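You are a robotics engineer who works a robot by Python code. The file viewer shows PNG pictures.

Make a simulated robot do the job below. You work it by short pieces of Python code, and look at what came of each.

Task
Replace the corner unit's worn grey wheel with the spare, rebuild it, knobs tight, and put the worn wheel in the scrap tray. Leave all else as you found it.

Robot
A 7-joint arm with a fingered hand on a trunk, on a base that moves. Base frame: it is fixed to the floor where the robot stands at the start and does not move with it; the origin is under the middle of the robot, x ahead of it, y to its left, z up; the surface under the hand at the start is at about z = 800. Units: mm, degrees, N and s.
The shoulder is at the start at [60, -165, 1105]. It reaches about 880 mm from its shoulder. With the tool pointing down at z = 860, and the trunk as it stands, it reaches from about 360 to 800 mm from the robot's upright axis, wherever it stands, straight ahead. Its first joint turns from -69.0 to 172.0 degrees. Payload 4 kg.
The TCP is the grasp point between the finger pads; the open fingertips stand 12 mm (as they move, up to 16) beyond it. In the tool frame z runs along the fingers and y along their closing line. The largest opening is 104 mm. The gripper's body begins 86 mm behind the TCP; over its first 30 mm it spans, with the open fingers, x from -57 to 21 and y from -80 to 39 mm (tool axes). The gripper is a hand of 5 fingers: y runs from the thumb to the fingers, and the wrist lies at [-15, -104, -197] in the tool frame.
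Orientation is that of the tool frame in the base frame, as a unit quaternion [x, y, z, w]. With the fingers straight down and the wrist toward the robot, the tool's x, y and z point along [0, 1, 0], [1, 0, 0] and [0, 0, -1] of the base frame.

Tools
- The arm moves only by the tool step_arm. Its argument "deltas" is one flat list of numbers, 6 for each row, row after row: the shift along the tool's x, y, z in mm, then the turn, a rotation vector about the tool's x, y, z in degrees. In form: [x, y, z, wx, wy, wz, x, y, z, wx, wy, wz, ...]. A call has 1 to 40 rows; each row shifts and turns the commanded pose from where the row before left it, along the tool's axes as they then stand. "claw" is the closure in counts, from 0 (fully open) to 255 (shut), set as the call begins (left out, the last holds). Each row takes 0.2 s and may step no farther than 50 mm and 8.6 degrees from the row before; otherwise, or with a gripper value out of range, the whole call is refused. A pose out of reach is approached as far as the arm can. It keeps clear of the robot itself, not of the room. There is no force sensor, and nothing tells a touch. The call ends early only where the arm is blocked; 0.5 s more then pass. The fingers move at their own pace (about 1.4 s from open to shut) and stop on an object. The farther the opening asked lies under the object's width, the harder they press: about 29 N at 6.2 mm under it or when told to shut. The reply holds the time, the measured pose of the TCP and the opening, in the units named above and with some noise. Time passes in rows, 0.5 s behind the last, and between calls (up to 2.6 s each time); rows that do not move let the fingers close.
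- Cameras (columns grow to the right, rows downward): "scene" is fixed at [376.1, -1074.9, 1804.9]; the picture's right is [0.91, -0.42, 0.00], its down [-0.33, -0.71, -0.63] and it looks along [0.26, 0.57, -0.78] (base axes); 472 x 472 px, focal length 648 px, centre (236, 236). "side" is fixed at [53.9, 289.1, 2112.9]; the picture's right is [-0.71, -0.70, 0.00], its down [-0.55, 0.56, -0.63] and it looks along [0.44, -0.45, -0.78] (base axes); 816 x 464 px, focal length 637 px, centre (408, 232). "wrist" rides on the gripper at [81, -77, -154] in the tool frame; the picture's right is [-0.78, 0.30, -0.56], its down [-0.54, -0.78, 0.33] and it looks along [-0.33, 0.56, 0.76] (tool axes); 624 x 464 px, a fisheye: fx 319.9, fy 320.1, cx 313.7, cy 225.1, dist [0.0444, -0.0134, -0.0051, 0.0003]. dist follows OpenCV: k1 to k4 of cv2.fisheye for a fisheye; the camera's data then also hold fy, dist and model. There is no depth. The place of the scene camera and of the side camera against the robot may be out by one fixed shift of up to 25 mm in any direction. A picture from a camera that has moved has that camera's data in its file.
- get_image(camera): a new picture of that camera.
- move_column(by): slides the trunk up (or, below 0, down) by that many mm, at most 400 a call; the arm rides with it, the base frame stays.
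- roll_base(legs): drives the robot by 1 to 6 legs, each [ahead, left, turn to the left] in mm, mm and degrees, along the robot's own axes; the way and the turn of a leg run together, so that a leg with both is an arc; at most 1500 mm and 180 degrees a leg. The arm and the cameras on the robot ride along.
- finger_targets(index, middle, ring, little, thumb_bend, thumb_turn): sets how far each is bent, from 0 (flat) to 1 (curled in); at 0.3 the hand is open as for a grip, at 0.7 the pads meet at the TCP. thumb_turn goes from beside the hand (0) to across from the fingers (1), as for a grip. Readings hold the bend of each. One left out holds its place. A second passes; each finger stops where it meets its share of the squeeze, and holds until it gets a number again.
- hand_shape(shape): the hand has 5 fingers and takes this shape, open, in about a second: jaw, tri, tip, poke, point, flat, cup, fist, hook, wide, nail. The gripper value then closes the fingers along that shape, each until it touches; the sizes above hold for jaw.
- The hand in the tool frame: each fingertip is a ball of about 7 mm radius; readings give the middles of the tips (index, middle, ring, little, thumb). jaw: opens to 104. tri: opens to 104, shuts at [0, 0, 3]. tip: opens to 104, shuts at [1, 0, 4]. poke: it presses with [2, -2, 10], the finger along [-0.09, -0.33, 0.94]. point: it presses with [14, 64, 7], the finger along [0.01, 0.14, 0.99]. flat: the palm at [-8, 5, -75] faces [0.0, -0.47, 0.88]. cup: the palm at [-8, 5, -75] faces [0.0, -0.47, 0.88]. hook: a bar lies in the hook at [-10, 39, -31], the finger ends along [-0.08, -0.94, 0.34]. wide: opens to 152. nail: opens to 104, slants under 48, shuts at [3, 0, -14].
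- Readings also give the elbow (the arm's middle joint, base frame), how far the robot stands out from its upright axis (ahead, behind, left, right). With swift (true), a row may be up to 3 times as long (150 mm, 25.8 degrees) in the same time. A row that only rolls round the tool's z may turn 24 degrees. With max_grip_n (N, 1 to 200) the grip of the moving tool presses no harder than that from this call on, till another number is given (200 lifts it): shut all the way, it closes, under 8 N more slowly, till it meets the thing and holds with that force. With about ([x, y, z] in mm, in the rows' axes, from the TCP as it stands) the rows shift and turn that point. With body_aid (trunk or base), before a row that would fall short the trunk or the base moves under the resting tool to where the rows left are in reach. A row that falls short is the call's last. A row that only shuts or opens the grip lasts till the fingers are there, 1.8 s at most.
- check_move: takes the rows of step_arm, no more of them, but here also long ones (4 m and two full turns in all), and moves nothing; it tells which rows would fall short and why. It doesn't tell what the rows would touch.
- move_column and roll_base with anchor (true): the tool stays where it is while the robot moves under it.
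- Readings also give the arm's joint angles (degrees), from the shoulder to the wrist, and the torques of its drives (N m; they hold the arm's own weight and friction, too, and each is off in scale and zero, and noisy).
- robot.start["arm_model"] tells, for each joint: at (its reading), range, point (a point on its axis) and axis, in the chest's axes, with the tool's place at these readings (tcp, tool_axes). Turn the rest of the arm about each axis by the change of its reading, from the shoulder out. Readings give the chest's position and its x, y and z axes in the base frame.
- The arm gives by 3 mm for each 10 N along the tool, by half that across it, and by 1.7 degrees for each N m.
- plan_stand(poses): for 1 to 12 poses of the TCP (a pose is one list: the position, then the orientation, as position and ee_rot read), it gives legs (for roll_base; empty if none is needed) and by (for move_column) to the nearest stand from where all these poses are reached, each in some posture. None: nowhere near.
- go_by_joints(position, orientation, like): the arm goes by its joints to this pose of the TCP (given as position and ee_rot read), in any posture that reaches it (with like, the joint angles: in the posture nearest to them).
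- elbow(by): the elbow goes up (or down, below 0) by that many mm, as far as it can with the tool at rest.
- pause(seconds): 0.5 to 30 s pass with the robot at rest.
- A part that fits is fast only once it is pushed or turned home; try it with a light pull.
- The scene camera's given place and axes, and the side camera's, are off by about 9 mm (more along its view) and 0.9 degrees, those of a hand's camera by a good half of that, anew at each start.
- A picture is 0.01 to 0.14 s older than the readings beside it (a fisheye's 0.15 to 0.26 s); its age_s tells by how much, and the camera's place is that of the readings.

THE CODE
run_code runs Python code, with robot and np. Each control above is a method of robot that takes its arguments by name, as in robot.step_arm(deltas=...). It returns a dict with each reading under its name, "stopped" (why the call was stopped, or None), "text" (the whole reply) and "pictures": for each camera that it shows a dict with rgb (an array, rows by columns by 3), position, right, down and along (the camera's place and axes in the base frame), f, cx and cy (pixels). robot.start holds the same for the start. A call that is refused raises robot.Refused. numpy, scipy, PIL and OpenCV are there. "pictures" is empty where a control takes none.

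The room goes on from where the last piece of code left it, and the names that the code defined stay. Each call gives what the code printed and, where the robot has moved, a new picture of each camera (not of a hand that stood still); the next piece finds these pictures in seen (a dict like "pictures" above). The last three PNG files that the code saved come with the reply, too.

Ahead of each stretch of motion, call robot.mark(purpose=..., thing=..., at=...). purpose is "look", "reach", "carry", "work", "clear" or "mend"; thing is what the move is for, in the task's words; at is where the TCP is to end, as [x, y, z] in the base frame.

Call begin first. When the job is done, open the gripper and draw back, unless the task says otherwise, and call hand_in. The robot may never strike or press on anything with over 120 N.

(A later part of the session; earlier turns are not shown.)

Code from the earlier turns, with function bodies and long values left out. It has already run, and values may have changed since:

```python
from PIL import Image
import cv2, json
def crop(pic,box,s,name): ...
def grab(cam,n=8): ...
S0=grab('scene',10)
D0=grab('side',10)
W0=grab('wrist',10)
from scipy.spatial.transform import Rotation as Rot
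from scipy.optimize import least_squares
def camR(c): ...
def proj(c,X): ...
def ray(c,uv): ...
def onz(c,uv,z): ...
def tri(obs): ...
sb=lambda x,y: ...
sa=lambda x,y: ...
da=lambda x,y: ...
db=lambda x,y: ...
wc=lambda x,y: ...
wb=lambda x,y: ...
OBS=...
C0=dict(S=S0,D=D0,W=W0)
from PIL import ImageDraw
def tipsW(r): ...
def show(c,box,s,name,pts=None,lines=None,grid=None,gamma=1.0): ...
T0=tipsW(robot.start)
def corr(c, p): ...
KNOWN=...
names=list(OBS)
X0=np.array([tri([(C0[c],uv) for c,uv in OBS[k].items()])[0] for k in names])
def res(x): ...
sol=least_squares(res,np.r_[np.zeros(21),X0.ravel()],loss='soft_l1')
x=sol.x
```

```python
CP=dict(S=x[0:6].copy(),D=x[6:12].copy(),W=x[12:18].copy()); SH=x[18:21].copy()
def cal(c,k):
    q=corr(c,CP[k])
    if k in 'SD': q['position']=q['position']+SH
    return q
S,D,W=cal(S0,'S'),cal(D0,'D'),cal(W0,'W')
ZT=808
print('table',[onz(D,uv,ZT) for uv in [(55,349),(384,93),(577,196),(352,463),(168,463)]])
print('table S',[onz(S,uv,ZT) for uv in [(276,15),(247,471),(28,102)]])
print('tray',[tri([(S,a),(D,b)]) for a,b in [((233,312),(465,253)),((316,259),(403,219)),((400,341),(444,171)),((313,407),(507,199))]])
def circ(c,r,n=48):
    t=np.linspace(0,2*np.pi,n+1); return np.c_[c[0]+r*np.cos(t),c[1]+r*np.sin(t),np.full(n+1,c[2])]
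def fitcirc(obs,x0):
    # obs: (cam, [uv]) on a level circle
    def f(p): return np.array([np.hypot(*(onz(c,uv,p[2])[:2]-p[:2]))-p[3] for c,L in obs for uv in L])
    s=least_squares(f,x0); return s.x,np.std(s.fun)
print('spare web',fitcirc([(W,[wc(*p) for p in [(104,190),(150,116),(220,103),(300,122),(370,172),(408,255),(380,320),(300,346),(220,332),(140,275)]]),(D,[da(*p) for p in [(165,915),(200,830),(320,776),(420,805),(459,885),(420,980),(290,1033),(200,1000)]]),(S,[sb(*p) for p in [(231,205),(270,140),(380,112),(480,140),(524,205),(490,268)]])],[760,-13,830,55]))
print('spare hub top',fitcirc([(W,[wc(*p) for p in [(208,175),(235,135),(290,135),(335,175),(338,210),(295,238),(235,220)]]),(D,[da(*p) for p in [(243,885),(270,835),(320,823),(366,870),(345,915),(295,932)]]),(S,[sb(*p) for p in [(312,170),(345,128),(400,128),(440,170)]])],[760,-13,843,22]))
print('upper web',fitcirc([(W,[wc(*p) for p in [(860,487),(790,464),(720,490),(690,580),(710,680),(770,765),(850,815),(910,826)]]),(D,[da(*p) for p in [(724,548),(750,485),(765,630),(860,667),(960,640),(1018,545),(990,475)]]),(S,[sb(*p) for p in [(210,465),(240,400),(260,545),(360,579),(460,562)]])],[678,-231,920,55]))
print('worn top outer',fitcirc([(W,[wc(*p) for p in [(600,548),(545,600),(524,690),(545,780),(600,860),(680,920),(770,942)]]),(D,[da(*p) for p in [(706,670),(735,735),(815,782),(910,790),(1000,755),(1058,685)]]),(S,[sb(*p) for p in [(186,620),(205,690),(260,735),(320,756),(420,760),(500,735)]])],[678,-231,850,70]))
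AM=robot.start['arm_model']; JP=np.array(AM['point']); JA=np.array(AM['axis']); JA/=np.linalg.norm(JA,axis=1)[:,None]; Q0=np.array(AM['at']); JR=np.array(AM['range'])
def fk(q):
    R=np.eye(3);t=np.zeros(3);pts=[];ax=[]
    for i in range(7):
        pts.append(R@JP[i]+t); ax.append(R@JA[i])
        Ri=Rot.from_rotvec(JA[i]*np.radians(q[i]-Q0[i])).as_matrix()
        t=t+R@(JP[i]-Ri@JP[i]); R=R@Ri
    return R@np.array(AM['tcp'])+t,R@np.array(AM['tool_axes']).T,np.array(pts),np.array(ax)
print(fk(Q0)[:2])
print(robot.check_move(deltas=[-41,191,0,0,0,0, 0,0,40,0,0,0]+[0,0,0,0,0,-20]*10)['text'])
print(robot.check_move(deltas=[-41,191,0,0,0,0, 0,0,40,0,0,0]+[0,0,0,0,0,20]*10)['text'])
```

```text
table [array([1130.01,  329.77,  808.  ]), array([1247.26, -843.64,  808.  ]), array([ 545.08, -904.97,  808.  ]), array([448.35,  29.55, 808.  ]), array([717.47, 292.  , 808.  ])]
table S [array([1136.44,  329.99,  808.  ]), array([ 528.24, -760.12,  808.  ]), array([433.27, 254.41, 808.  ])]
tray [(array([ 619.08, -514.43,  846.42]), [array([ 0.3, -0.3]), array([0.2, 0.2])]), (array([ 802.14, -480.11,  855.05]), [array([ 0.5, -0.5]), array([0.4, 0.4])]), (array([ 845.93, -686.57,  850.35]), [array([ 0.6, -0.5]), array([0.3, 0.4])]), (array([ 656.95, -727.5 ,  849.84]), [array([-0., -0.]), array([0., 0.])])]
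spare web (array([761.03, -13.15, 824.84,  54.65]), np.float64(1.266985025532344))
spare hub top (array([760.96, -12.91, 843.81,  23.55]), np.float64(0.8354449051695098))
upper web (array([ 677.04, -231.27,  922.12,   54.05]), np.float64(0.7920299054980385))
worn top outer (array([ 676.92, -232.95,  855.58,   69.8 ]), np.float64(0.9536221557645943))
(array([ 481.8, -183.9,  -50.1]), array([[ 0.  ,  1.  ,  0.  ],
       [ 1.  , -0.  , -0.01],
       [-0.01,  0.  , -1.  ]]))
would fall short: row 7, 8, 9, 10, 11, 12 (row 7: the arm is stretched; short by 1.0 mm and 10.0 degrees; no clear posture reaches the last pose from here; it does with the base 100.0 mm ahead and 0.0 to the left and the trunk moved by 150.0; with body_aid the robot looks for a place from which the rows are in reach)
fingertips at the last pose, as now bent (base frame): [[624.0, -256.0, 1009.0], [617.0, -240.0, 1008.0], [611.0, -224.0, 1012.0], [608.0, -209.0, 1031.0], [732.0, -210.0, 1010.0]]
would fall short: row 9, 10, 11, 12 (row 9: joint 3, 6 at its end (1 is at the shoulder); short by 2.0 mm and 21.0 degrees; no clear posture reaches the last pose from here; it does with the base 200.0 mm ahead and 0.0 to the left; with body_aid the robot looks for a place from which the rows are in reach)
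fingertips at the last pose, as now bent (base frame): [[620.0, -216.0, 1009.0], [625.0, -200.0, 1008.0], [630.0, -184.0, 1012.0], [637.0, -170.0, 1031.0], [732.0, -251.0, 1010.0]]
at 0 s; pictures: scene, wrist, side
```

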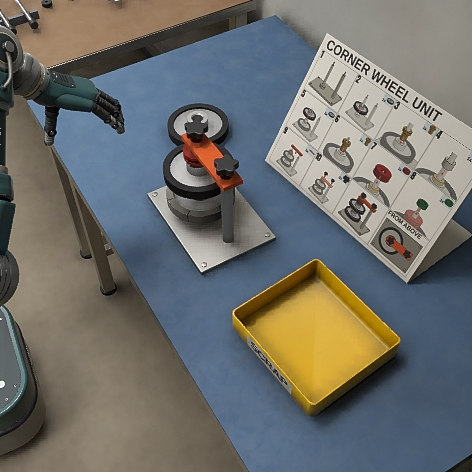

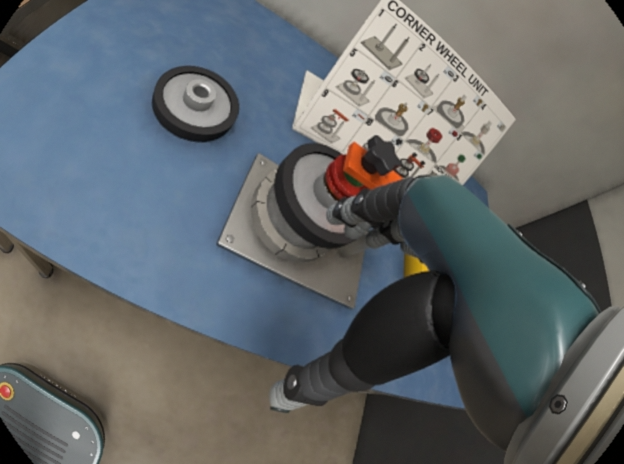

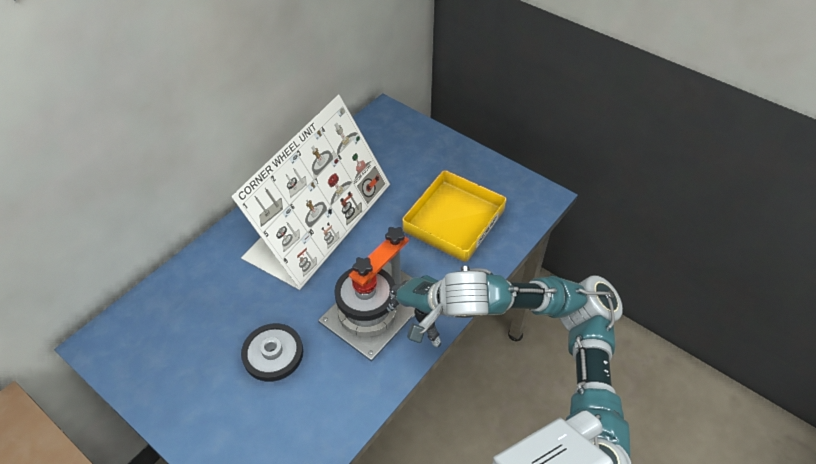

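```python
def ori(psi,tilt=0,pitch=0):
    # psi: heading of tool y; tilt>0: the shaft leaves by the index side (+x), hand leans to -x
    p=np.radians(psi); y=np.array([np.cos(p),np.sin(p),0]); z=np.array([0,0,-1.]); xx=np.cross(y,z)
    R=np.c_[xx,y,z]
    return R@Rot.from_rotvec([0,np.radians(tilt),0]).as_matrix()@Rot.from_rotvec([np.radians(pitch),0,0]).as_matrix()
print(ori(0),ori(0,30).T@[0,0,1])
mid=JR.mean(1); half=(JR[:,1]-JR[:,0])/2
def ik(p,R,q,it=60):
    q=q.copy()
    for i in range(it):
        t,Rq,pts,ax=fk(q)
        e=np.r_[(p-t)/300,Rot.from_matrix(R@Rq.T).as_rotvec()]
        J=np.r_[np.cross(ax,t-pts).T/300,ax.T]
        Ji=J.T@np.linalg.inv(J@J.T+1e-4*np.eye(6))
        u=(q-mid)/half; g=-0.15*u**5
        dq=Ji@e+(np.eye(7)-Ji@J)@g
        dq*=min(1,0.3/np.abs(dq).max()); q=np.clip(q+np.degrees(dq),JR[:,0],JR[:,1])
        if np.abs(e).max()<1e-3 and i>6: break
    t,Rq,pts,ax=fk(q)
    return q,np.linalg.norm(p-t)<2 and Rot.from_matrix(R@Rq.T).magnitude()<.02,pts
A=np.array([677.5,-231.3]); B=np.array([689.,-340.])
for dx,dy,dz in [(0,0,0),(0,0,150),(80,0,0),(80,0,100),(80,0,200),(140,0,0),(140,0,100),(140,0,200),(140,-80,100),(140,80,100)]:
    ch=np.array([2.3+dx,-3.7+dy,1105+dz]); out=[]
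    for K in (A,B):
        p=np.r_[K,1012]-ch; q0,ok,_=ik(p,ori(0),Q0); rg=[]
        for sg in(-1,1):
            q=q0;ps=0
            while abs(ps)<260:
                q,ok,_=ik(p,ori(ps+sg*10),q,30)
                if not ok:break
                ps+=sg*10
            rg.append(ps)
        out.append(rg)
    for ps in(-45,-90):
        for z in(862,1030):
            q,ok,pts=ik(np.r_[A,z]-ch,ori(ps,30),Q0,100); out.append((ok,int(np.min(half-np.abs(q-mid)))))
    print(dx,dy,dz,out)
```

```text
[[ 0.  1.  0.]
 [ 1.  0.  0.]
 [ 0.  0. -1.]] [ 0.5   0.   -0.87]
0 0 0 [[-110, 80], [-110, 60], (True, 45), (True, 29), (True, 9), (True, 0)]
0 0 150 [[-120, 90], [-110, 60], (True, 61), (True, 43), (True, 25), (True, 8)]
80 0 0 [[-120, 120], [-120, 100], (True, 31), (True, 24), (True, 0), (True, 0)]
80 0 100 [[-150, 140], [-140, 110], (True, 38), (True, 29), (True, 10), (True, 0)]
80 0 200 [[-150, 160], [-160, 100], (True, 50), (True, 32), (True, 22), (True, 3)]
140 0 0 [[-140, 140], [-120, 110], (True, 19), (True, 19), (np.False_, 0), (True, 0)]
140 0 100 [[-130, 170], [-150, 130], (True, 26), (True, 17), (True, 5), (True, 0)]
140 0 200 [[-130, 200], [-150, 180], (True, 39), (True, 21), (True, 17), (np.False_, 0)]
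140 -80 100 [[-120, 180], [-140, 150], (True, 25), (True, 15), (True, 0), (True, 0)]
140 80 100 [[-140, 150], [-150, 110], (True, 31), (True, 22), (True, 15), (True, 0)]
at 0 s; pictures: none, as the robot has not moved
```

```python
for dx,dy,dz in [(70,0,170),(70,0,120),(0,0,150)]:
    ch=np.array([2.3+dx,-3.7+dy,1105+dz]); out=[]
    for p,ps,tl in [((560,100,830),-45,30),((560,100,830),-20,30),((560,-50,830),-45,30),((761,-13,835),-45,30),((761,-13,835),0,30),((730,-600,850),-60,30),((640,200,815),0,0),((540,-330,830),0,0),((677,-231,1060),-45,30),((677,-231,1060),-60,30)]:
        q,ok,pts=ik(np.array(p)-ch,ori(ps,tl),Q0,100); out.append((int(ok),int(np.min(half-np.abs(q-mid)))))
    print(dx,dy,dz,out)
from scipy.spatial.transform import Slerp
LOG=[]
class St: pass
st=St(); st.p=np.array(robot.start['position'],float); st.R=ori(0); st.r=robot.start
def pose_of(r): return np.array(r['position'],float),Rot.from_quat(r['ee_rot']).as_matrix()
def rep(r,tag=''):
    st.r=r; p,R=pose_of(r); LOG.append((tag,r['clock'],p,R,st.p.copy(),st.R.copy(),r.get('joint torques'),r.get('joint angles')))
    e=np.degrees(Rot.from_matrix(R@st.R.T).as_rotvec())
    print(f"{tag} t={r['clock']} pos={p} err={p-st.p} rerr={e} gap={r['finger_gap']} stop={r['stopped']}")
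    return r
def mkrows(poses,p=None,R=None):
    p=st.p.copy() if p is None else p; R=st.R.copy() if R is None else R; rows=[]
    for p2,R2 in poses:
        rows.append(np.r_[R.T@(p2-p),np.degrees(Rot.from_matrix(R.T@R2).as_rotvec())]); p,R=p2,R2
    return rows
def path(wps,v=40,w=8.2,blend=25,p0=None,R0=None,acc=14):
    # wps: (p,R[,vmax]) ; rounded corners, eased ends; returns poses, one for each row
    P=[st.p.copy() if p0 is None else p0]+[np.array(k[0],float) for k in wps]; Rs=[st.R if R0 is None else R0]+[k[1] for k in wps]
    V=[k[2] if len(k)>2 else v for k in wps]
    dp=[];dq=[];dv=[]
    for i in range(len(wps)):
        rv=Rot.from_matrix(Rs[i].T@Rs[i+1]).as_rotvec(); L=max(np.linalg.norm(P[i+1]-P[i]),np.degrees(np.linalg.norm(rv))*2,1e-3)
        n=max(2,int(np.ceil(L*2)))
        for s in np.arange(n)/n:
            dp.append(P[i]+(P[i+1]-P[i])*s); dq.append(Rot.from_matrix(Rs[i]@Rot.from_rotvec(rv*s).as_matrix()).as_quat()); dv.append(V[i])
    dp.append(P[-1]);dq.append(Rot.from_matrix(Rs[-1]).as_quat());dv.append(V[-1])
    dp=np.array(dp);dq=np.array(dq);dv=np.array(dv,float);N=len(dp)
    for i in range(1,N):
        if dq[i]@dq[i-1]<0:dq[i]*=-1
    if blend>0 and len(wps)>1:
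        h=int(blend*2); a=dp.copy();b=dq.copy()
        for i in range(N):
            k=min(h,i,N-1-i); dp[i]=a[i-k:i+k+1].mean(0); dq[i]=b[i-k:i+k+1].mean(0)
    rq=Rot.from_quat(dq); ds=np.linalg.norm(np.diff(dp,axis=0),axis=1); da_=np.degrees((rq[:-1].inv()*rq[1:]).magnitude())
    l=np.maximum(np.maximum(ds,da_*2),1e-6); vm=l/np.maximum(np.maximum(ds/dv[:-1],da_/w),1e-9)
    vv=np.r_[vm[0],np.minimum(vm[:-1],vm[1:]),vm[-1]]; vv[0]=min(vv[0],3);vv[-1]=min(vv[-1],2)
    for i in range(1,N): vv[i]=min(vv[i],np.sqrt(vv[i-1]**2+2*acc*l[i-1]))
    for i in range(N-2,-1,-1): vv[i]=min(vv[i],np.sqrt(vv[i+1]**2+2*acc*l[i]))
    t=np.r_[0,np.cumsum(l/((vv[:-1]+vv[1:])/2))]+np.arange(N)*1e-9; n=max(1,int(np.ceil(t[-1]-1e-3))); ts=np.linspace(0,t[-1],n+1)[1:]
    sl=Slerp(t,rq); return [(np.array([np.interp(u,t,dp[:,k]) for k in range(3)]),sl(min(u,t[-1])).as_matrix()) for u in ts]
def run(poses,tag='',**kw):
    r=None
    for i in range(0,len(poses),40):
        ch=poses[i:i+40]; rows=mkrows(ch)
        r=robot.step_arm(deltas=[round(float(a),4) for a in np.ravel(rows)],**kw); kw.pop('claw',None)
        st.p,st.R=ch[-1][0].copy(),ch[-1][1].copy(); rep(r,tag)
        if r['stopped'] or 'short' in r['text']: print(r['text']); break
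    return r
def go(wps,tag='',v=40,w=8.2,blend=25,acc=14,**kw): return run(path(wps,v,w,blend,acc=acc),tag,**kw)
def chk(wps,**kw):
    ps=path(wps,**kw); k=int(np.ceil(len(ps)/40)); ps=ps[::-1][::k][::-1]
    print(len(ps)*k,robot.check_move(deltas=[float(a) for a in np.ravel(mkrows(ps))])['text'][:400])
def hold(n=1,tag='',**kw): return run([(st.p.copy(),st.R.copy())]*n,tag,**kw)
def fing(r=None):
    r=r or st.r; print(' bend',r['bend'],'tips',r['fingertips'],'tq',r['joint torques'],'q',r['joint angles'])
ps=path([((700,-330,1100),ori(-100)),((700,-330,1050),ori(-100))]); print(np.array(mkrows(ps)))
```

```text
70 0 170 [(1, 25), (1, 43), (1, 33), (1, 36), (1, 44), (1, 17), (1, 14), (1, 38), (1, 32), (1, 24)]
70 0 120 [(1, 18), (1, 36), (1, 26), (1, 39), (1, 47), (1, 34), (1, 16), (1, 32), (1, 31), (1, 20)]
0 0 150 [(1, 30), (1, 40), (1, 38), (1, 28), (1, 25), (0, 14), (1, 7), (1, 48), (1, 40), (1, 28)]
[[-5.33  8.13 -1.84  0.    0.    3.81]
 [-9.88 17.51 -3.81  0.    0.    7.88]
 [-7.63 19.32 -3.94  0.    0.    8.15]
 [-4.82 20.21 -3.94  0.    0.    8.15]
 [-1.9  20.69 -3.94  0.    0.    8.15]
 [ 1.05 20.75 -3.94  0.    0.    8.15]
 [ 3.98 20.39 -3.94  0.    0.    8.15]
 [ 6.82 19.62 -3.94  0.    0.    8.15]
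 [ 9.54 18.46 -3.94  0.    0.    8.15]
 [12.06 16.92 -3.94  0.    0.    8.15]
 [14.33 15.04 -3.94  0.    0.    8.15]
 [16.31 12.85 -3.29  0.    0.    8.14]
 [14.65  8.49 14.46  0.    0.    6.64]
 [ 0.5   0.22 22.68  0.    0.    0.21]
 [ 0.    0.    8.9   0.    0.    0.  ]]
at 0 s; pictures: none, as the robot has not moved
```

```python
robot.mark(purpose='reach',thing='knob on the post',at=[689,-340,1012])
r=robot.move_column(by=150); print(r['text'])
r=robot.roll_base(legs=[[70,0,0]]); print(r['text'])
st.p,st.R=pose_of(r); st.r=r
W1=grab('wrist',4); W1['r']=r; S1=grab('scene',4); D1=grab('side',4)
r=robot.hand_shape(shape='tri'); rep(r,'tri'); fing()
chk([((689,-340,1110),ori(-100)),((689,-340,1062),ori(-108))])
```

```text
clock: 2.5
position: [486.4, -189.5, 1200.8]
ee_rot: [0.708, 0.706, -0.001, -0.002]
finger_gap: 103.5
shape: jaw
bend: [0.3, 0.3, 0.3, 0.3, 0.3, 0.97]
fingertips: [[5.4, 58.1, 2.4], [-11.4, 59.2, 4.0], [-28.9, 58.3, 0.1], [-42.9, 57.2, -18.6], [-0.6, -59.0, 2.5]]
joint angles: [77.7, 56.8, -45.9, 122.7, 68.9, -102.9, 53.4]
joint torques: [13.12, 1.86, 6.44, -0.18, -0.49, 0.48, -0.06]
elbow: [255.2, -443.7, 1228.1]
trunk travel left (down, up): [-750.0, 160.0]
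robot x, y, heading: [3.4, 1.2, 0.4]
stands out: [562.0, 240.0, 240.0, 524.0]
chest position: [2.2, -3.8, 1256.0]
chest axes: [[1.0, 0.0, -0.0022], [0.0, 1.0, 0.0031], [0.0022, -0.0031, 1.0]]
clock: 4.2
position: [556.3, -189.7, 1202.6]
ee_rot: [0.706, 0.708, 0.0, -0.001]
finger_gap: 103.9
shape: jaw
bend: [0.3, 0.3, 0.3, 0.3, 0.3, 0.97]
fingertips: [[5.4, 58.1, 2.4], [-11.4, 59.2, 4.0], [-28.9, 58.3, 0.1], [-42.9, 57.2, -18.6], [-0.6, -59.0, 2.5]]
joint angles: [77.8, 56.9, -45.8, 122.6, 69.0, -103.0, 53.3]
joint torques: [12.18, 2.45, 6.34, -0.3, -0.59, 0.63, -0.14]
elbow: [326.1, -440.8, 1225.0]
trunk travel left (down, up): [-751.0, 159.0]
robot x, y, heading: [67.7, 1.9, 0.2]
stands out: [562.0, 240.0, 240.0, 524.0]
chest position: [72.9, -4.8, 1256.5]
chest axes: [[1.0, 0.0019, -0.0021], [-0.0019, 1.0, 0.003], [0.0021, -0.003, 1.0]]
tri t=5.1 pos=[ 556.6 -189.7 1202.5] err=[ 0.3  0.  -0.1] rerr=[-0.    0.   -0.16] gap=102.0 stop=None
 bend [0.31, 0.3, 0.94, 0.93, 0.3, 0.97] tips [[9.6, 58.0, 3.3], [-9.3, 59.3, 4.3], [-24.7, -7.1, -53.3], [-35.7, -9.4, -57.1], [-0.6, -59.0, 2.5]] tq [12.91, 1.56, 6.25, -0.94, -0.59, 0.47, -0.15] q [77.7, 56.8, -45.8, 122.6, 68.9, -102.9, 53.3]
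15 every row is in reach
fingertips at the last pose, as now bent (base frame): [[679.0, -397.0, 1059.0], [661.0, -392.0, 1058.0], [667.0, -325.0, 1115.0], [657.0, -319.0, 1119.0], [706.0, -283.0, 1060.0]]
at 5 s; pictures: scene, wrist, side
```

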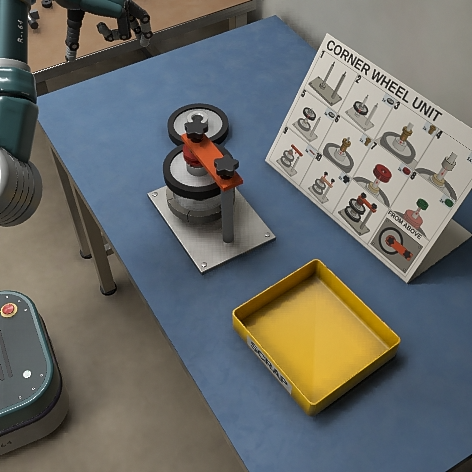

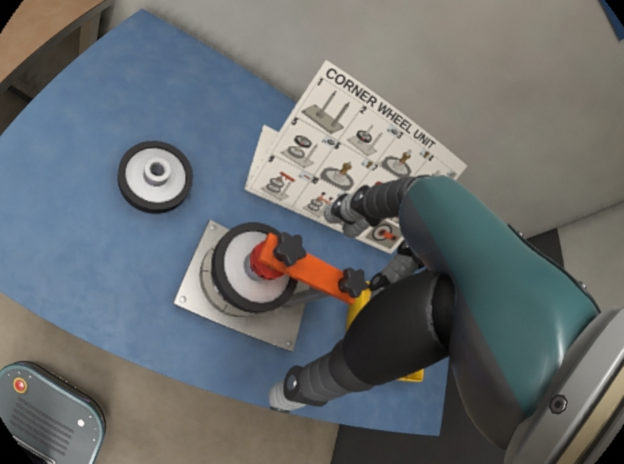

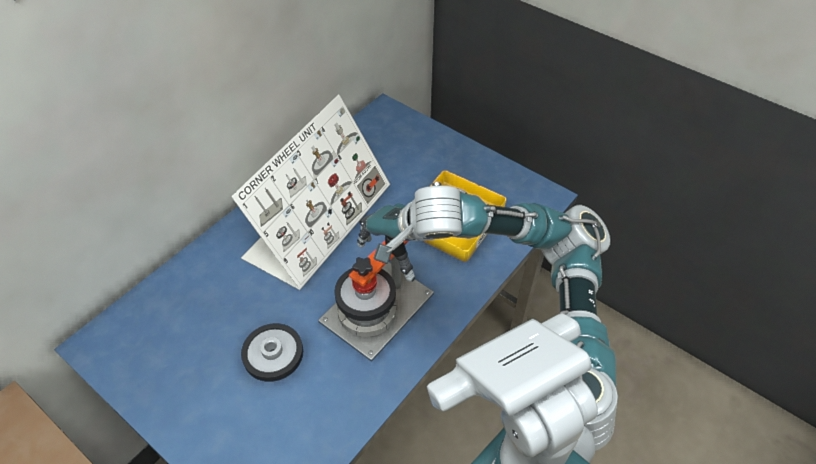

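```python
def ortho(c,ctr,z,half,s,gamma=.7):
    # level view: up = +x, left = +y
    n=int(2*half*s); g=(np.arange(n)+.5)/s-half
    X=np.c_[(ctr[0]-g[:,None]+0*g[None,:]).ravel(),(ctr[1]-g[None,:]+0*g[:,None]).ravel(),np.full(n*n,z)]
    uv=(proj(c,X)-.5).astype(np.float32).reshape(n,n,2)
    a=cv2.remap(c['f32'] if 'f32' in c else c['rgb'].astype(np.float32),uv[...,0],uv[...,1],cv2.INTER_CUBIC)
    a=(255*(np.clip(a,0,255)/255)**gamma).astype(np.uint8); im=Image.fromarray(a); d=ImageDraw.Draw(im); m=n/2
    d.line([m-6,m,m+6,m],fill=(0,255,0)); d.line([m,m-6,m,m+6],fill=(0,255,0))
    return im
def tile(ims,name,cols=3):
    w=max(i.width for i in ims);h=max(i.height for i in ims);rows=-(-len(ims)//cols)
    T=Image.new('RGB',(w*min(cols,len(ims)),h*rows))
    for k,i in enumerate(ims): T.paste(i,(w*(k%cols),h*(k//cols)))
    T.save(name)
tile([ortho(c,K,1019,40,5) for K in(A,B) for c in(cal(W1,'W'),S,D)],'a.png')
show(cal(W1,'W'),(160,210,380,360),6,'b.png',[np.r_[A,1019],np.r_[B,1019]]+[x[21:].reshape(-1,3)[i] for i in range(6)],gamma=.8)
```

```text
at 5 s; pictures: a.png, b.png
```

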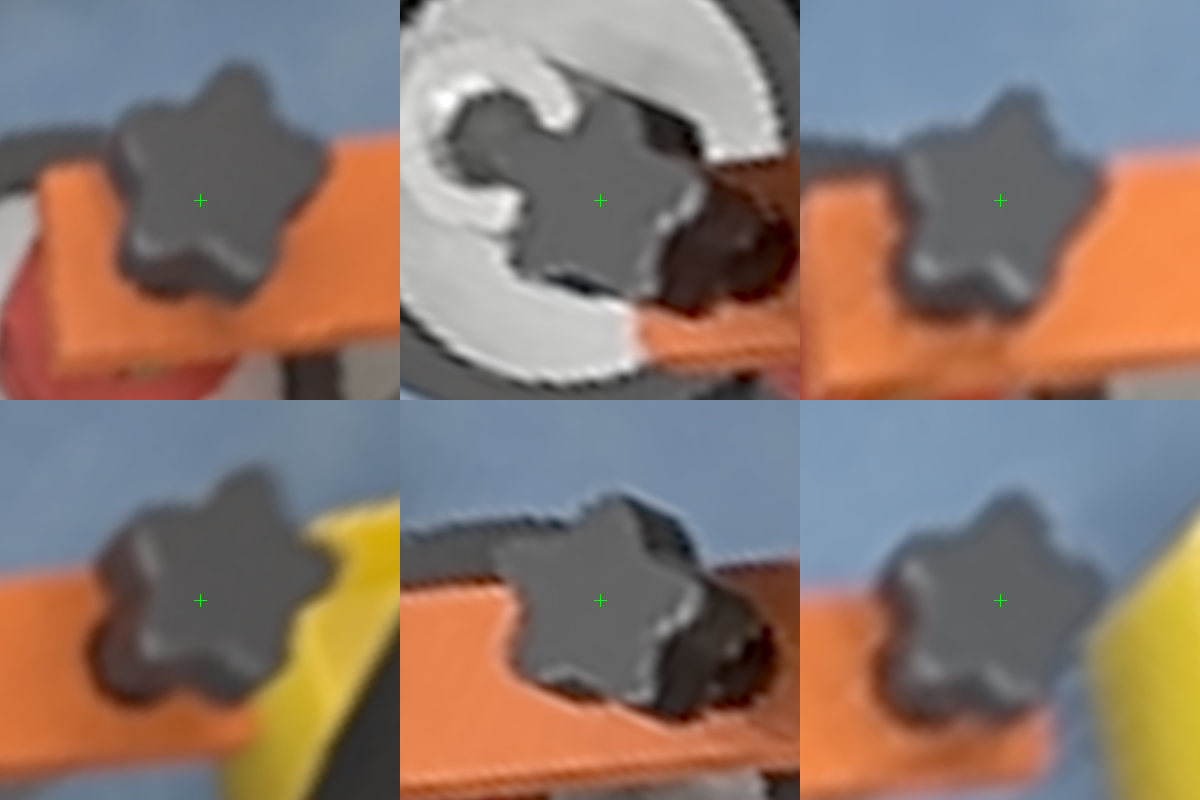

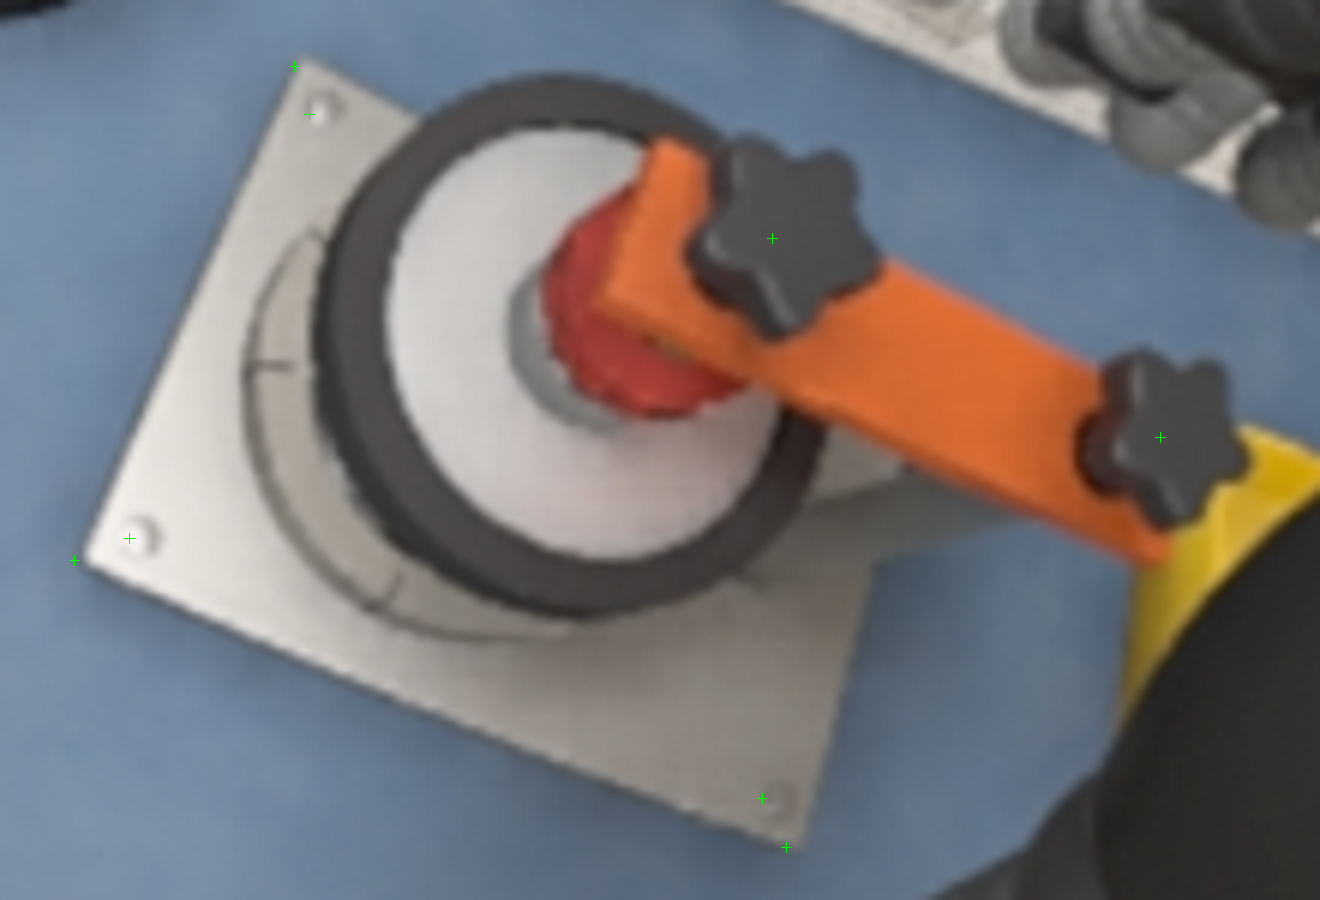

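```python
r=go([((690,-340,1100),ori(-76)),((690,-340,1058),ori(-82))],'preB',claw=70); fing()
W2=grab('wrist',6); W2['r']=r; S2=grab('scene',6); D2=grab('side',6)
print(robot.check_move(deltas=[0,0,46,0,0,0]+[0,0,0,0,0,-10]*24)['text'][:300])
print(robot.check_move(deltas=[0,0,46,0,0,0]+[0,0,0,0,0,10]*10)['text'][:300])
XP={k:X for k,X in zip(names,x[21:].reshape(-1,3))}
show(cal(W2,'W'),(0,0,624,464),2.2,'a.png',list(XP.values())+list(tipsW(r)),gamma=.8)
```

```text
preB t=8.8 pos=[ 686.9 -340.5 1056.1] err=[-3.1 -0.5 -1.9] rerr=[0.11 0.01 0.02] gap=75.5 stop=None
 bend [0.41, 0.41, 0.95, 0.96, 0.41, 0.99] tips [[8.6, 43.7, 3.9], [-7.8, 45.5, 3.5], [-25.2, -6.8, -55.1], [-36.4, -8.1, -62.3], [0.2, -46.3, 3.7]] tq [17.67, 3.4, 6.5, 2.08, -0.57, -0.11, -0.08] q [74.2, 44.4, -65.0, 80.8, 39.5, -113.8, 103.1]
would fall short: row 21, 22, 23, 24, 25 (row 21: joint 4 at its end (1 is at the shoulder); short by 1.0 mm and 10.0 degrees; no clear posture reaches the last pose from here; it does with the base 100.0 mm ahead and 0.0 to the left; it does with the tool turned by [-11.0, -28.0, 0.0] degrees about
would fall short: row 10, 11 (row 10: joint 3, 6 at its end (1 is at the shoulder); short by 2.0 mm and 12.0 degrees; no clear posture reaches the last pose from here; it does with the base 100.0 mm ahead and 0.0 to the left; it does with the tool turned by [-1.0, -30.0, 0.0] degrees about the base
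at 9 s; pictures: scene, wrist, side, a.png
```

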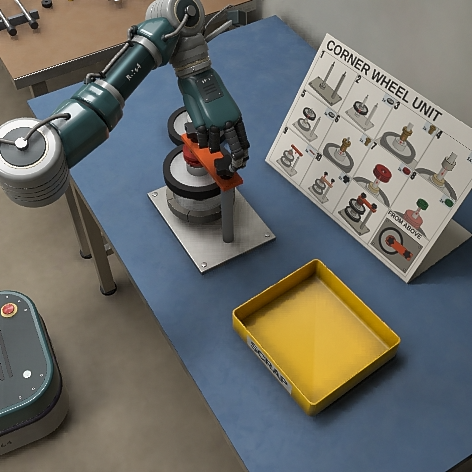

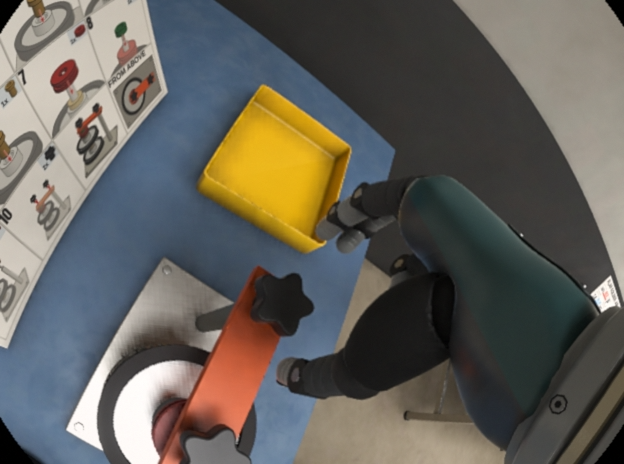

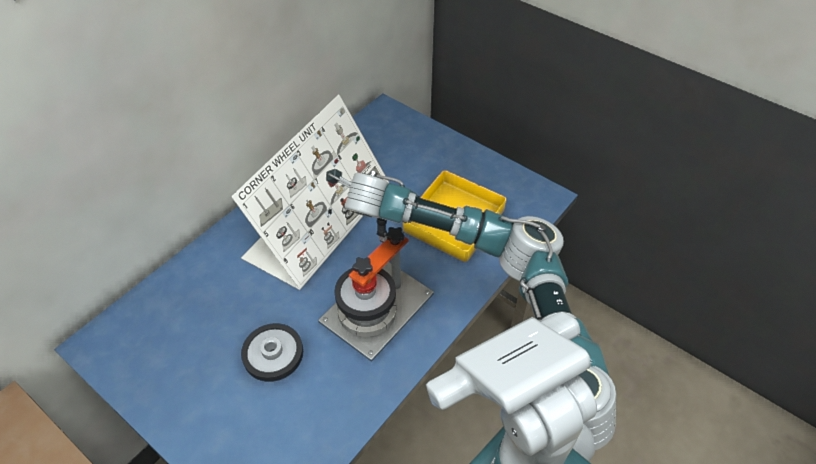

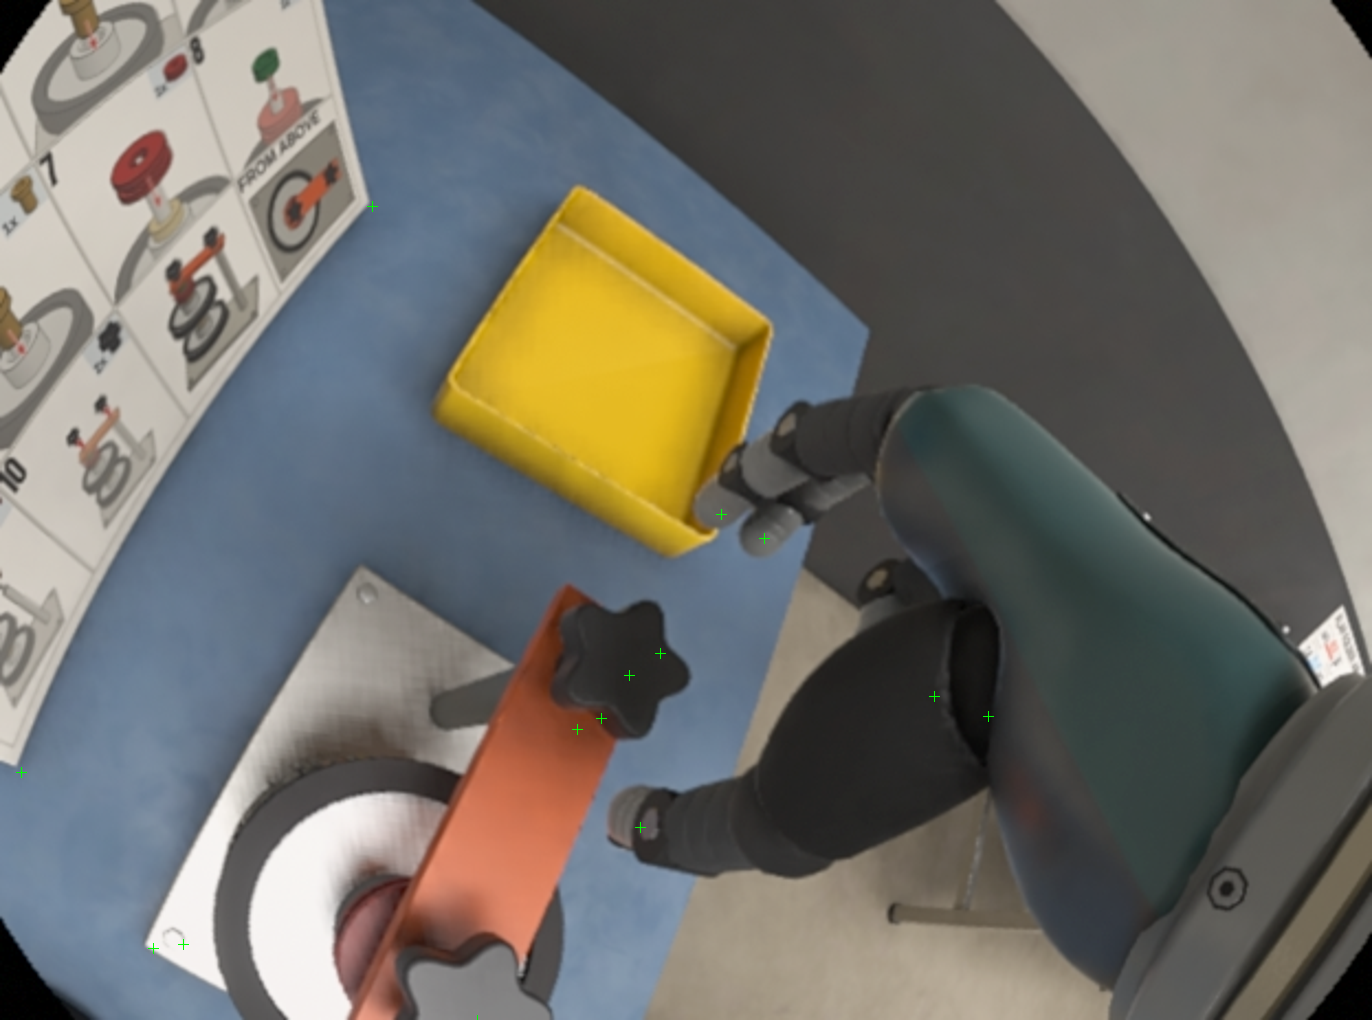

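```python
show(W2,(140,240,340,380),7,'a.png',gamma=.6)
show(W2,(50,380,270,464),6,'b.png',gamma=.8)
show(W2,(290,170,400,270),9,'c.png',gamma=.6)
```

```text
at 9 s; pictures: a.png, b.png, c.png
```

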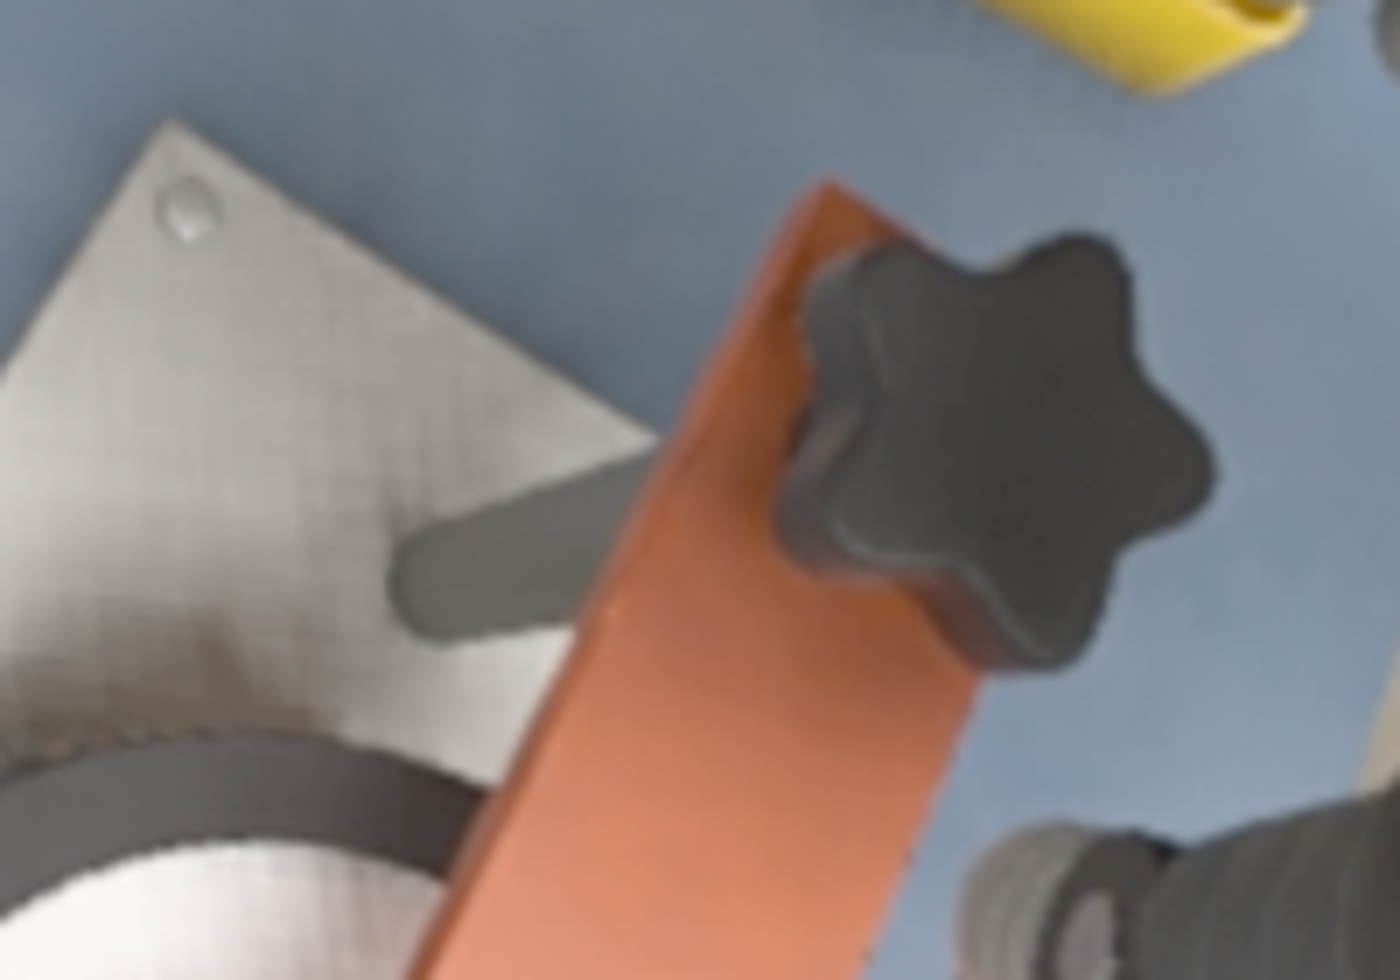

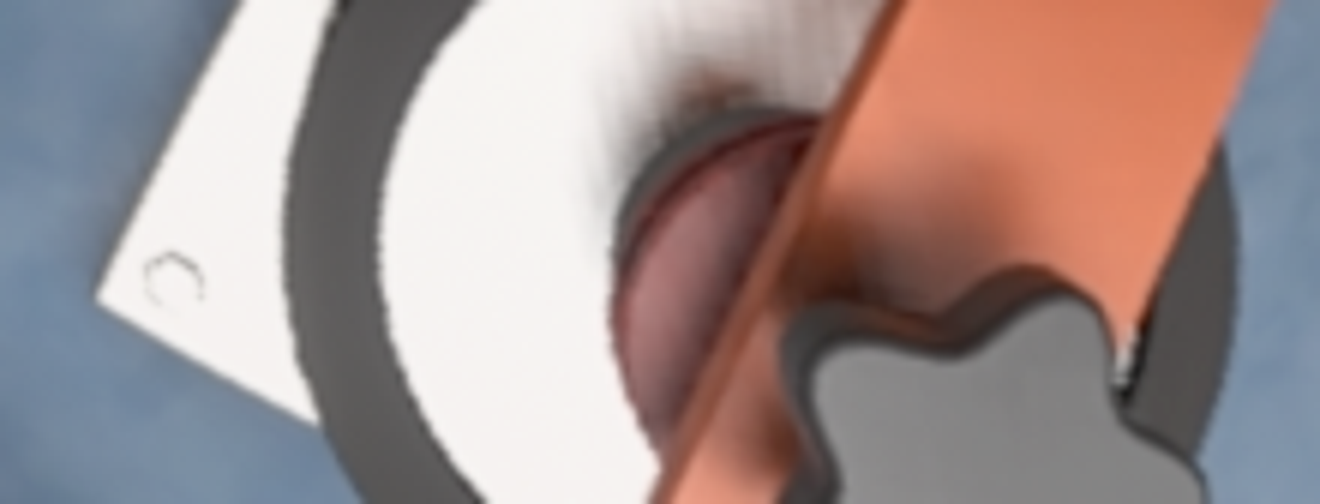

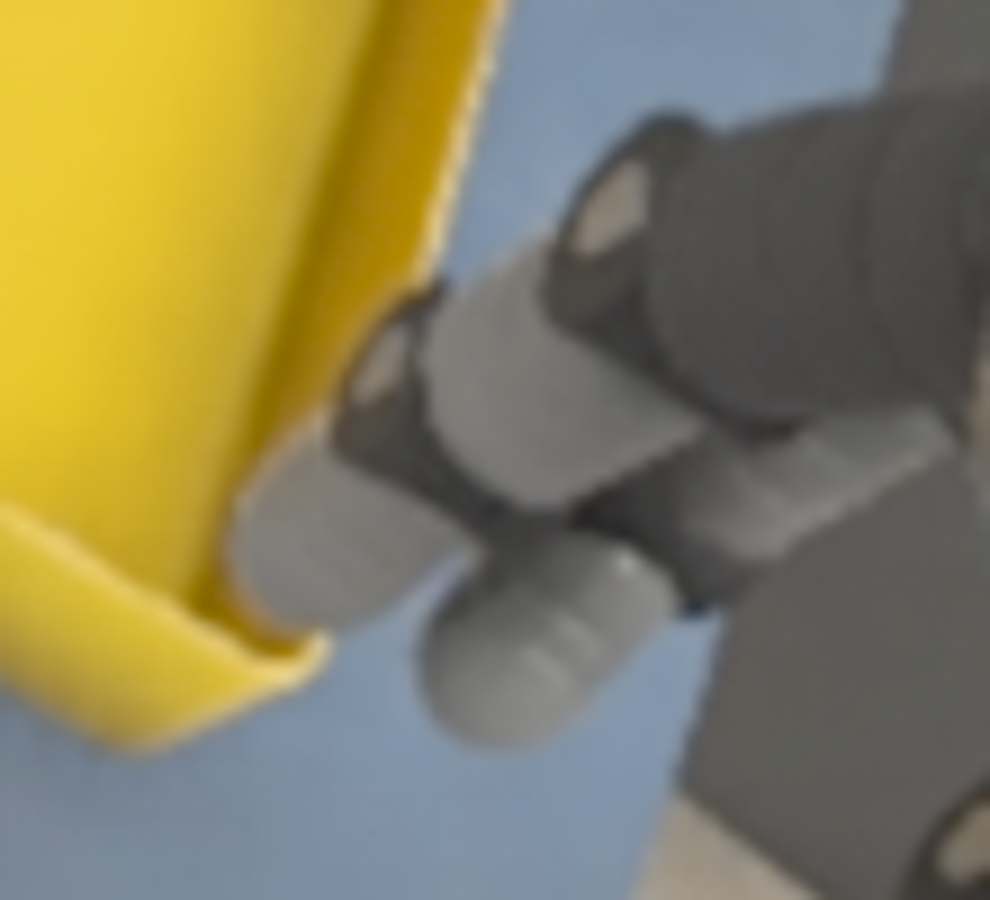

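```python
W0['r']=robot.start
IM={'S':S0,'D':D0,'W0':W0,'W1':W1,'W2':W2}
PO=[]  # (point, image, uv, sigma)
for k,o in OBS.items():
    for c,uv in o.items(): PO.append((k,'W0' if c=='W' else c,uv,.4 if k[0] in 'sc' else .7))
def add(img,off,s,d,sig=.4):
    for k,p in d.items(): PO.append((k,img,np.array(off)+np.array(p)/s,sig))
add('W1',(160,210),6,dict(sFL=(324,105),sNL=(140,538),sNR=(777,800),cFL=(305,57),cNL=(84,556),cNR=(803,851),kA=(791,226),kB=(1182,430),barNL=(600,297),barFL=(657,140)))
add('W1',(0,0),1,dict(bTL=(325.5,60.5),bBL=(245,189),bfoot=(264,126),bTR=(466,168),spare=(157.5,168.5)),1.)
add('W2',(140,240),7,dict(cFR=(173,118),sFR=(189,207),kB=(1018,424),barFR=(832,178)))
add('W2',(50,380),6,dict(cFL=(96,298),sFL=(174,280)))
add('W2',(0,0),2.2,dict(bBR=(370,203),bBL=(15,765),tab=(868,329)),.8)
add('S',(135,90),6,dict(cFR=(846,882),sFR=(793,868),barFR=(647,543)))
add('D',(0,0),1,dict(tab=(577,196)),1)
KN=[(('W0' if c=='W' else c),uv,X,s) for c,_,uv,X,s in KNOWN if not(c=='W' and s==2.5)]
T2=tipsW(W2['r'])
KN+=[('W2',np.array([290+322/9,170+540/9]),T2[0],1.),('W2',np.array([290+508/9,170+660/9]),T2[1],1.),('W2',np.array([140+1060/7,240+920/7]),T2[4],2.)]
CONS=[('sNL','sNR',.3),('sNL','sFL',.3),('sNL','sFR',.3),('cNL','cNR',.3),('cNL','cFL',.3),('cNL','cFR',.3),('kA','kB',.7),('bBL','bBR',1),('bBL','bfoot',2),('bTL','bTR',1),('barNL','barFL',.5),('barNL','barFR',.5),('barNL','barNR',1),('bBL','tab',2)]
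def bundle(verbose=True):
    global XP,CP,SH,PP
    nm=sorted({o[0] for o in PO}); wi=[k for k in IM if k[0]=='W']
    def camk(k,cp,sh,pp):
        if k in 'SD': q=corr(IM[k],cp[k]); q['position']=q['position']+sh; return q
        return corr(IM[k],cp['W']+pp[k])
    X0=[]
    for k in nm:
        X0.append(XP[k] if k in XP else tri([(cal(IM[o[1]],o[1][0]),o[2]) for o in PO if o[0]==k])[0])
    def res(x):
        cp=dict(S=x[0:6],D=x[6:12],W=x[12:18]); sh=x[18:21]; pp=dict(zip(wi,x[21:21+6*len(wi)].reshape(-1,6))); X=dict(zip(nm,x[21+6*len(wi):].reshape(-1,3))); r=[]
        cc={k:camk(k,cp,sh,pp) for k in IM}
        for k,i,uv,s in PO: r+=list((proj(cc[i],X[k])[0]-uv)/s)
        for i,uv,Xk,s in KN: r+=list((proj(cc[i] if i in 'SD' else corr(IM[i],cp['W']),Xk)[0]-uv)/s)
        for k in 'SD': r+=list(cp[k]/[5,5,9,.55,.55,.55])
        r+=list(cp['W']/[4,4,5,.4,.4,.4]); r+=list(sh/12)
        for k in wi: r+=list(pp[k]/[.5,.5,.5,.1,.1,.1])
        r+=[(X[a][2]-X[b][2])/s for a,b,s in CONS]
        return np.array(r)
    s=least_squares(res,np.r_[CP['S'],CP['D'],CP['W'],SH,np.zeros(6*len(wi)),np.ravel(X0)],loss='soft_l1',x_scale='jac'); x=s.x
    CP=dict(S=x[0:6],D=x[6:12],W=x[12:18]); SH=x[18:21]; XP=dict(zip(nm,x[21+6*len(wi):].reshape(-1,3))); PP=dict(zip(wi,x[21:21+6*len(wi)].reshape(-1,6)))
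    sd=np.sqrt(np.diag(np.linalg.pinv(s.jac.T@s.jac)))
    print(CP,SH,s.cost,'sdW',sd[12:18]); print(PP)
    if verbose:
        for i,k in enumerate(nm): print(k,XP[k],sd[21+6*len(wi)+3*i:][:3])
    rr=res(x)
    for j,o in enumerate(PO):
        if np.abs(rr[2*j:2*j+2]).max()>2.2: print('bad',o[0],o[1],rr[2*j:2*j+2]*o[3])
    print('known',rr[2*len(PO):2*len(PO)+2*len(KN)])
bundle()
```

```text
{'S': array([ 0.64,  0.78,  6.95,  0.58, -0.22,  0.37]), 'D': array([  2.73,  -1.82, -10.99,   0.39,   0.03,   0.16]), 'W': array([-3.  , -4.52,  5.65,  0.54, -0.05, -0.56])} [ -6.07 -12.69   6.09] 50.71032894585098 sdW [0.82 0.87 1.79 0.18 0.19 0.23]
{'W0': array([ 0.33, -0.52, -0.32,  0.03,  0.06, -0.05]), 'W1': array([-0.46,  0.11,  0.19,  0.01, -0.17, -0.01]), 'W2': array([ 0.07, -0.12,  0.17,  0.02,  0.05,  0.03])}
bBL [ 859.61 -167.29  807.75] [1.97 1.95 2.36]
bBR [ 953.95 -576.88  807.94] [2.58 2.58 2.36]
bTL [1004.17 -133.46 1067.31] [2.78 2.61 2.31]
bTR [1099.15 -541.28 1067.54] [4.49 3.95 2.48]
barFL [ 698.18 -205.72  990.78] [1.25 1.28 1.42]
barFR [ 712.95 -364.09  990.67] [0.88 1.12 1.3 ]
barNL [ 657.57 -209.09  990.67] [1.04 1.11 1.33]
barNR [ 674.57 -367.25  990.75] [1.37 1.61 1.54]
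bfoot [1043.8  -125.05  807.4 ] [3.98 2.83 2.97]
cFL [ 754.96 -140.44  814.28] [1.56 1.6  1.81]
cFR [ 778.8  -376.46  814.19] [1.43 1.45 1.82]
cNL [ 588.87 -156.76  814.19] [1.15 1.15 1.8 ]
cNR [ 612.88 -393.9   814.15] [1.04 1.17 1.82]
kA [ 680.72 -231.57 1020.93] [1.04 1.17 1.36]
kB [ 691.76 -341.17 1021.16] [0.77 1.03 1.25]
sFL [ 744.56 -152.83  815.21] [1.47 1.53 1.78]
sFR [ 766.39 -365.25  815.32] [1.4  1.41 1.79]
sNL [ 601.91 -167.49  815.28] [1.14 1.15 1.78]
sNR [ 623.57 -378.89  815.25] [1.07 1.16 1.79]
spare [765.53 -10.42 842.98] [2.16 2.03 2.34]
tab [ 553.68 -916.06  806.81] [3.4  5.21 3.08]
bad barNL D [0.72 2.06]
bad barNL W0 [ 0.91 -2.25]
bad barFL W0 [-1.86  0.12]
known [-0.72 -0.18 -1.15 -1.07 -1.12  0.72  1.59  0.21 -5.03 -7.79 -0.18 -0.59  0.56  0.12  1.33  2.27  0.34 -0.18 -0.32  0.59]
at 9 s; pictures: none, as the robot has not moved
```

```python
del KN[4]; bundle(False); print(XP['kA'],XP['kB'])
def sync():
    p,R=pose_of(st.r); st.p=p.copy()
def claw_for(g): return int(round(255*(1-g/104)))
B=XP['kB'][:2].copy(); A=XP['kA'][:2].copy()
for u in [(885,245),(1105,238),(1217,470),(1055,668),(830,512)]:
    d=onz(cal(W2,'W'),np.array([140,240])+np.array(u)/7,XP['kB'][2])[:2]-B; print(np.hypot(*d),np.degrees(np.arctan2(d[1],d[0])))
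sync()
r=go([(np.r_[B,1040],ori(-82)),(np.r_[B,1017],ori(-82))],'down',v=20,blend=8,claw=claw_for(64)); fing()
W3=grab('wrist',4); W3['r']=r
show(cal(W3,'W'),(200,170,440,410),5,'a.png',[XP['kB']]+list(tipsW(r)),gamma=.6)
```

```text
{'S': array([ 0.3 ,  1.02,  7.8 ,  0.59, -0.2 ,  0.46]), 'D': array([ 2.39, -2.15, -9.66,  0.41,  0.07,  0.23]), 'W': array([-3.09, -4.75,  6.74,  0.46, -0.02, -0.49])} [ -5.93 -12.44   4.83] 39.348211761636634 sdW [0.82 0.89 1.81 0.19 0.19 0.23]
{'W0': array([ 0.34, -0.51, -0.32,  0.03,  0.06, -0.05]), 'W1': array([-0.45,  0.16,  0.21,  0.  , -0.17, -0.01]), 'W2': array([ 0.01, -0.18,  0.19,  0.03,  0.04,  0.04])}
bad barNL D [0.67 2.03]
bad barNL W0 [ 0.91 -2.23]
bad barFL W0 [-1.86  0.13]
known [-0.69 -0.28 -1.09 -1.13 -1.01  0.68  0.88 -0.17 -0.1  -0.55  0.52  0.15  1.35  2.23  0.46 -0.19 -0.31  1.03]
[ 680.98 -232.17 1020.26] [ 691.73 -341.72 1020.53]
20.980206996658854 -15.464195856460744
21.314954197402333 -85.79043444650196
22.64705131675605 -157.34397751787498
23.672433264857357 130.12463217035793
21.902221751238518 58.737391317856265
down t=10.0 pos=[ 693.3 -341.1 1018.3] err=[1.57 0.62 1.3 ] rerr=[0.11 0.01 0.02] gap=63.6 stop=None
 bend [0.46, 0.46, 0.95, 0.96, 0.46, 0.99] tips [[8.6, 39.0, 3.3], [-8.4, 39.4, 3.4], [-25.2, -6.8, -55.1], [-36.4, -8.1, -62.3], [-0.4, -39.9, 3.1]] tq [17.07, 3.46, 6.73, 2.28, -0.73, -0.01, -0.1] q [72.3, 43.9, -67.6, 78.8, 39.5, -109.5, 105.0]
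at 10 s; pictures: scene, wrist, side, a.png
```

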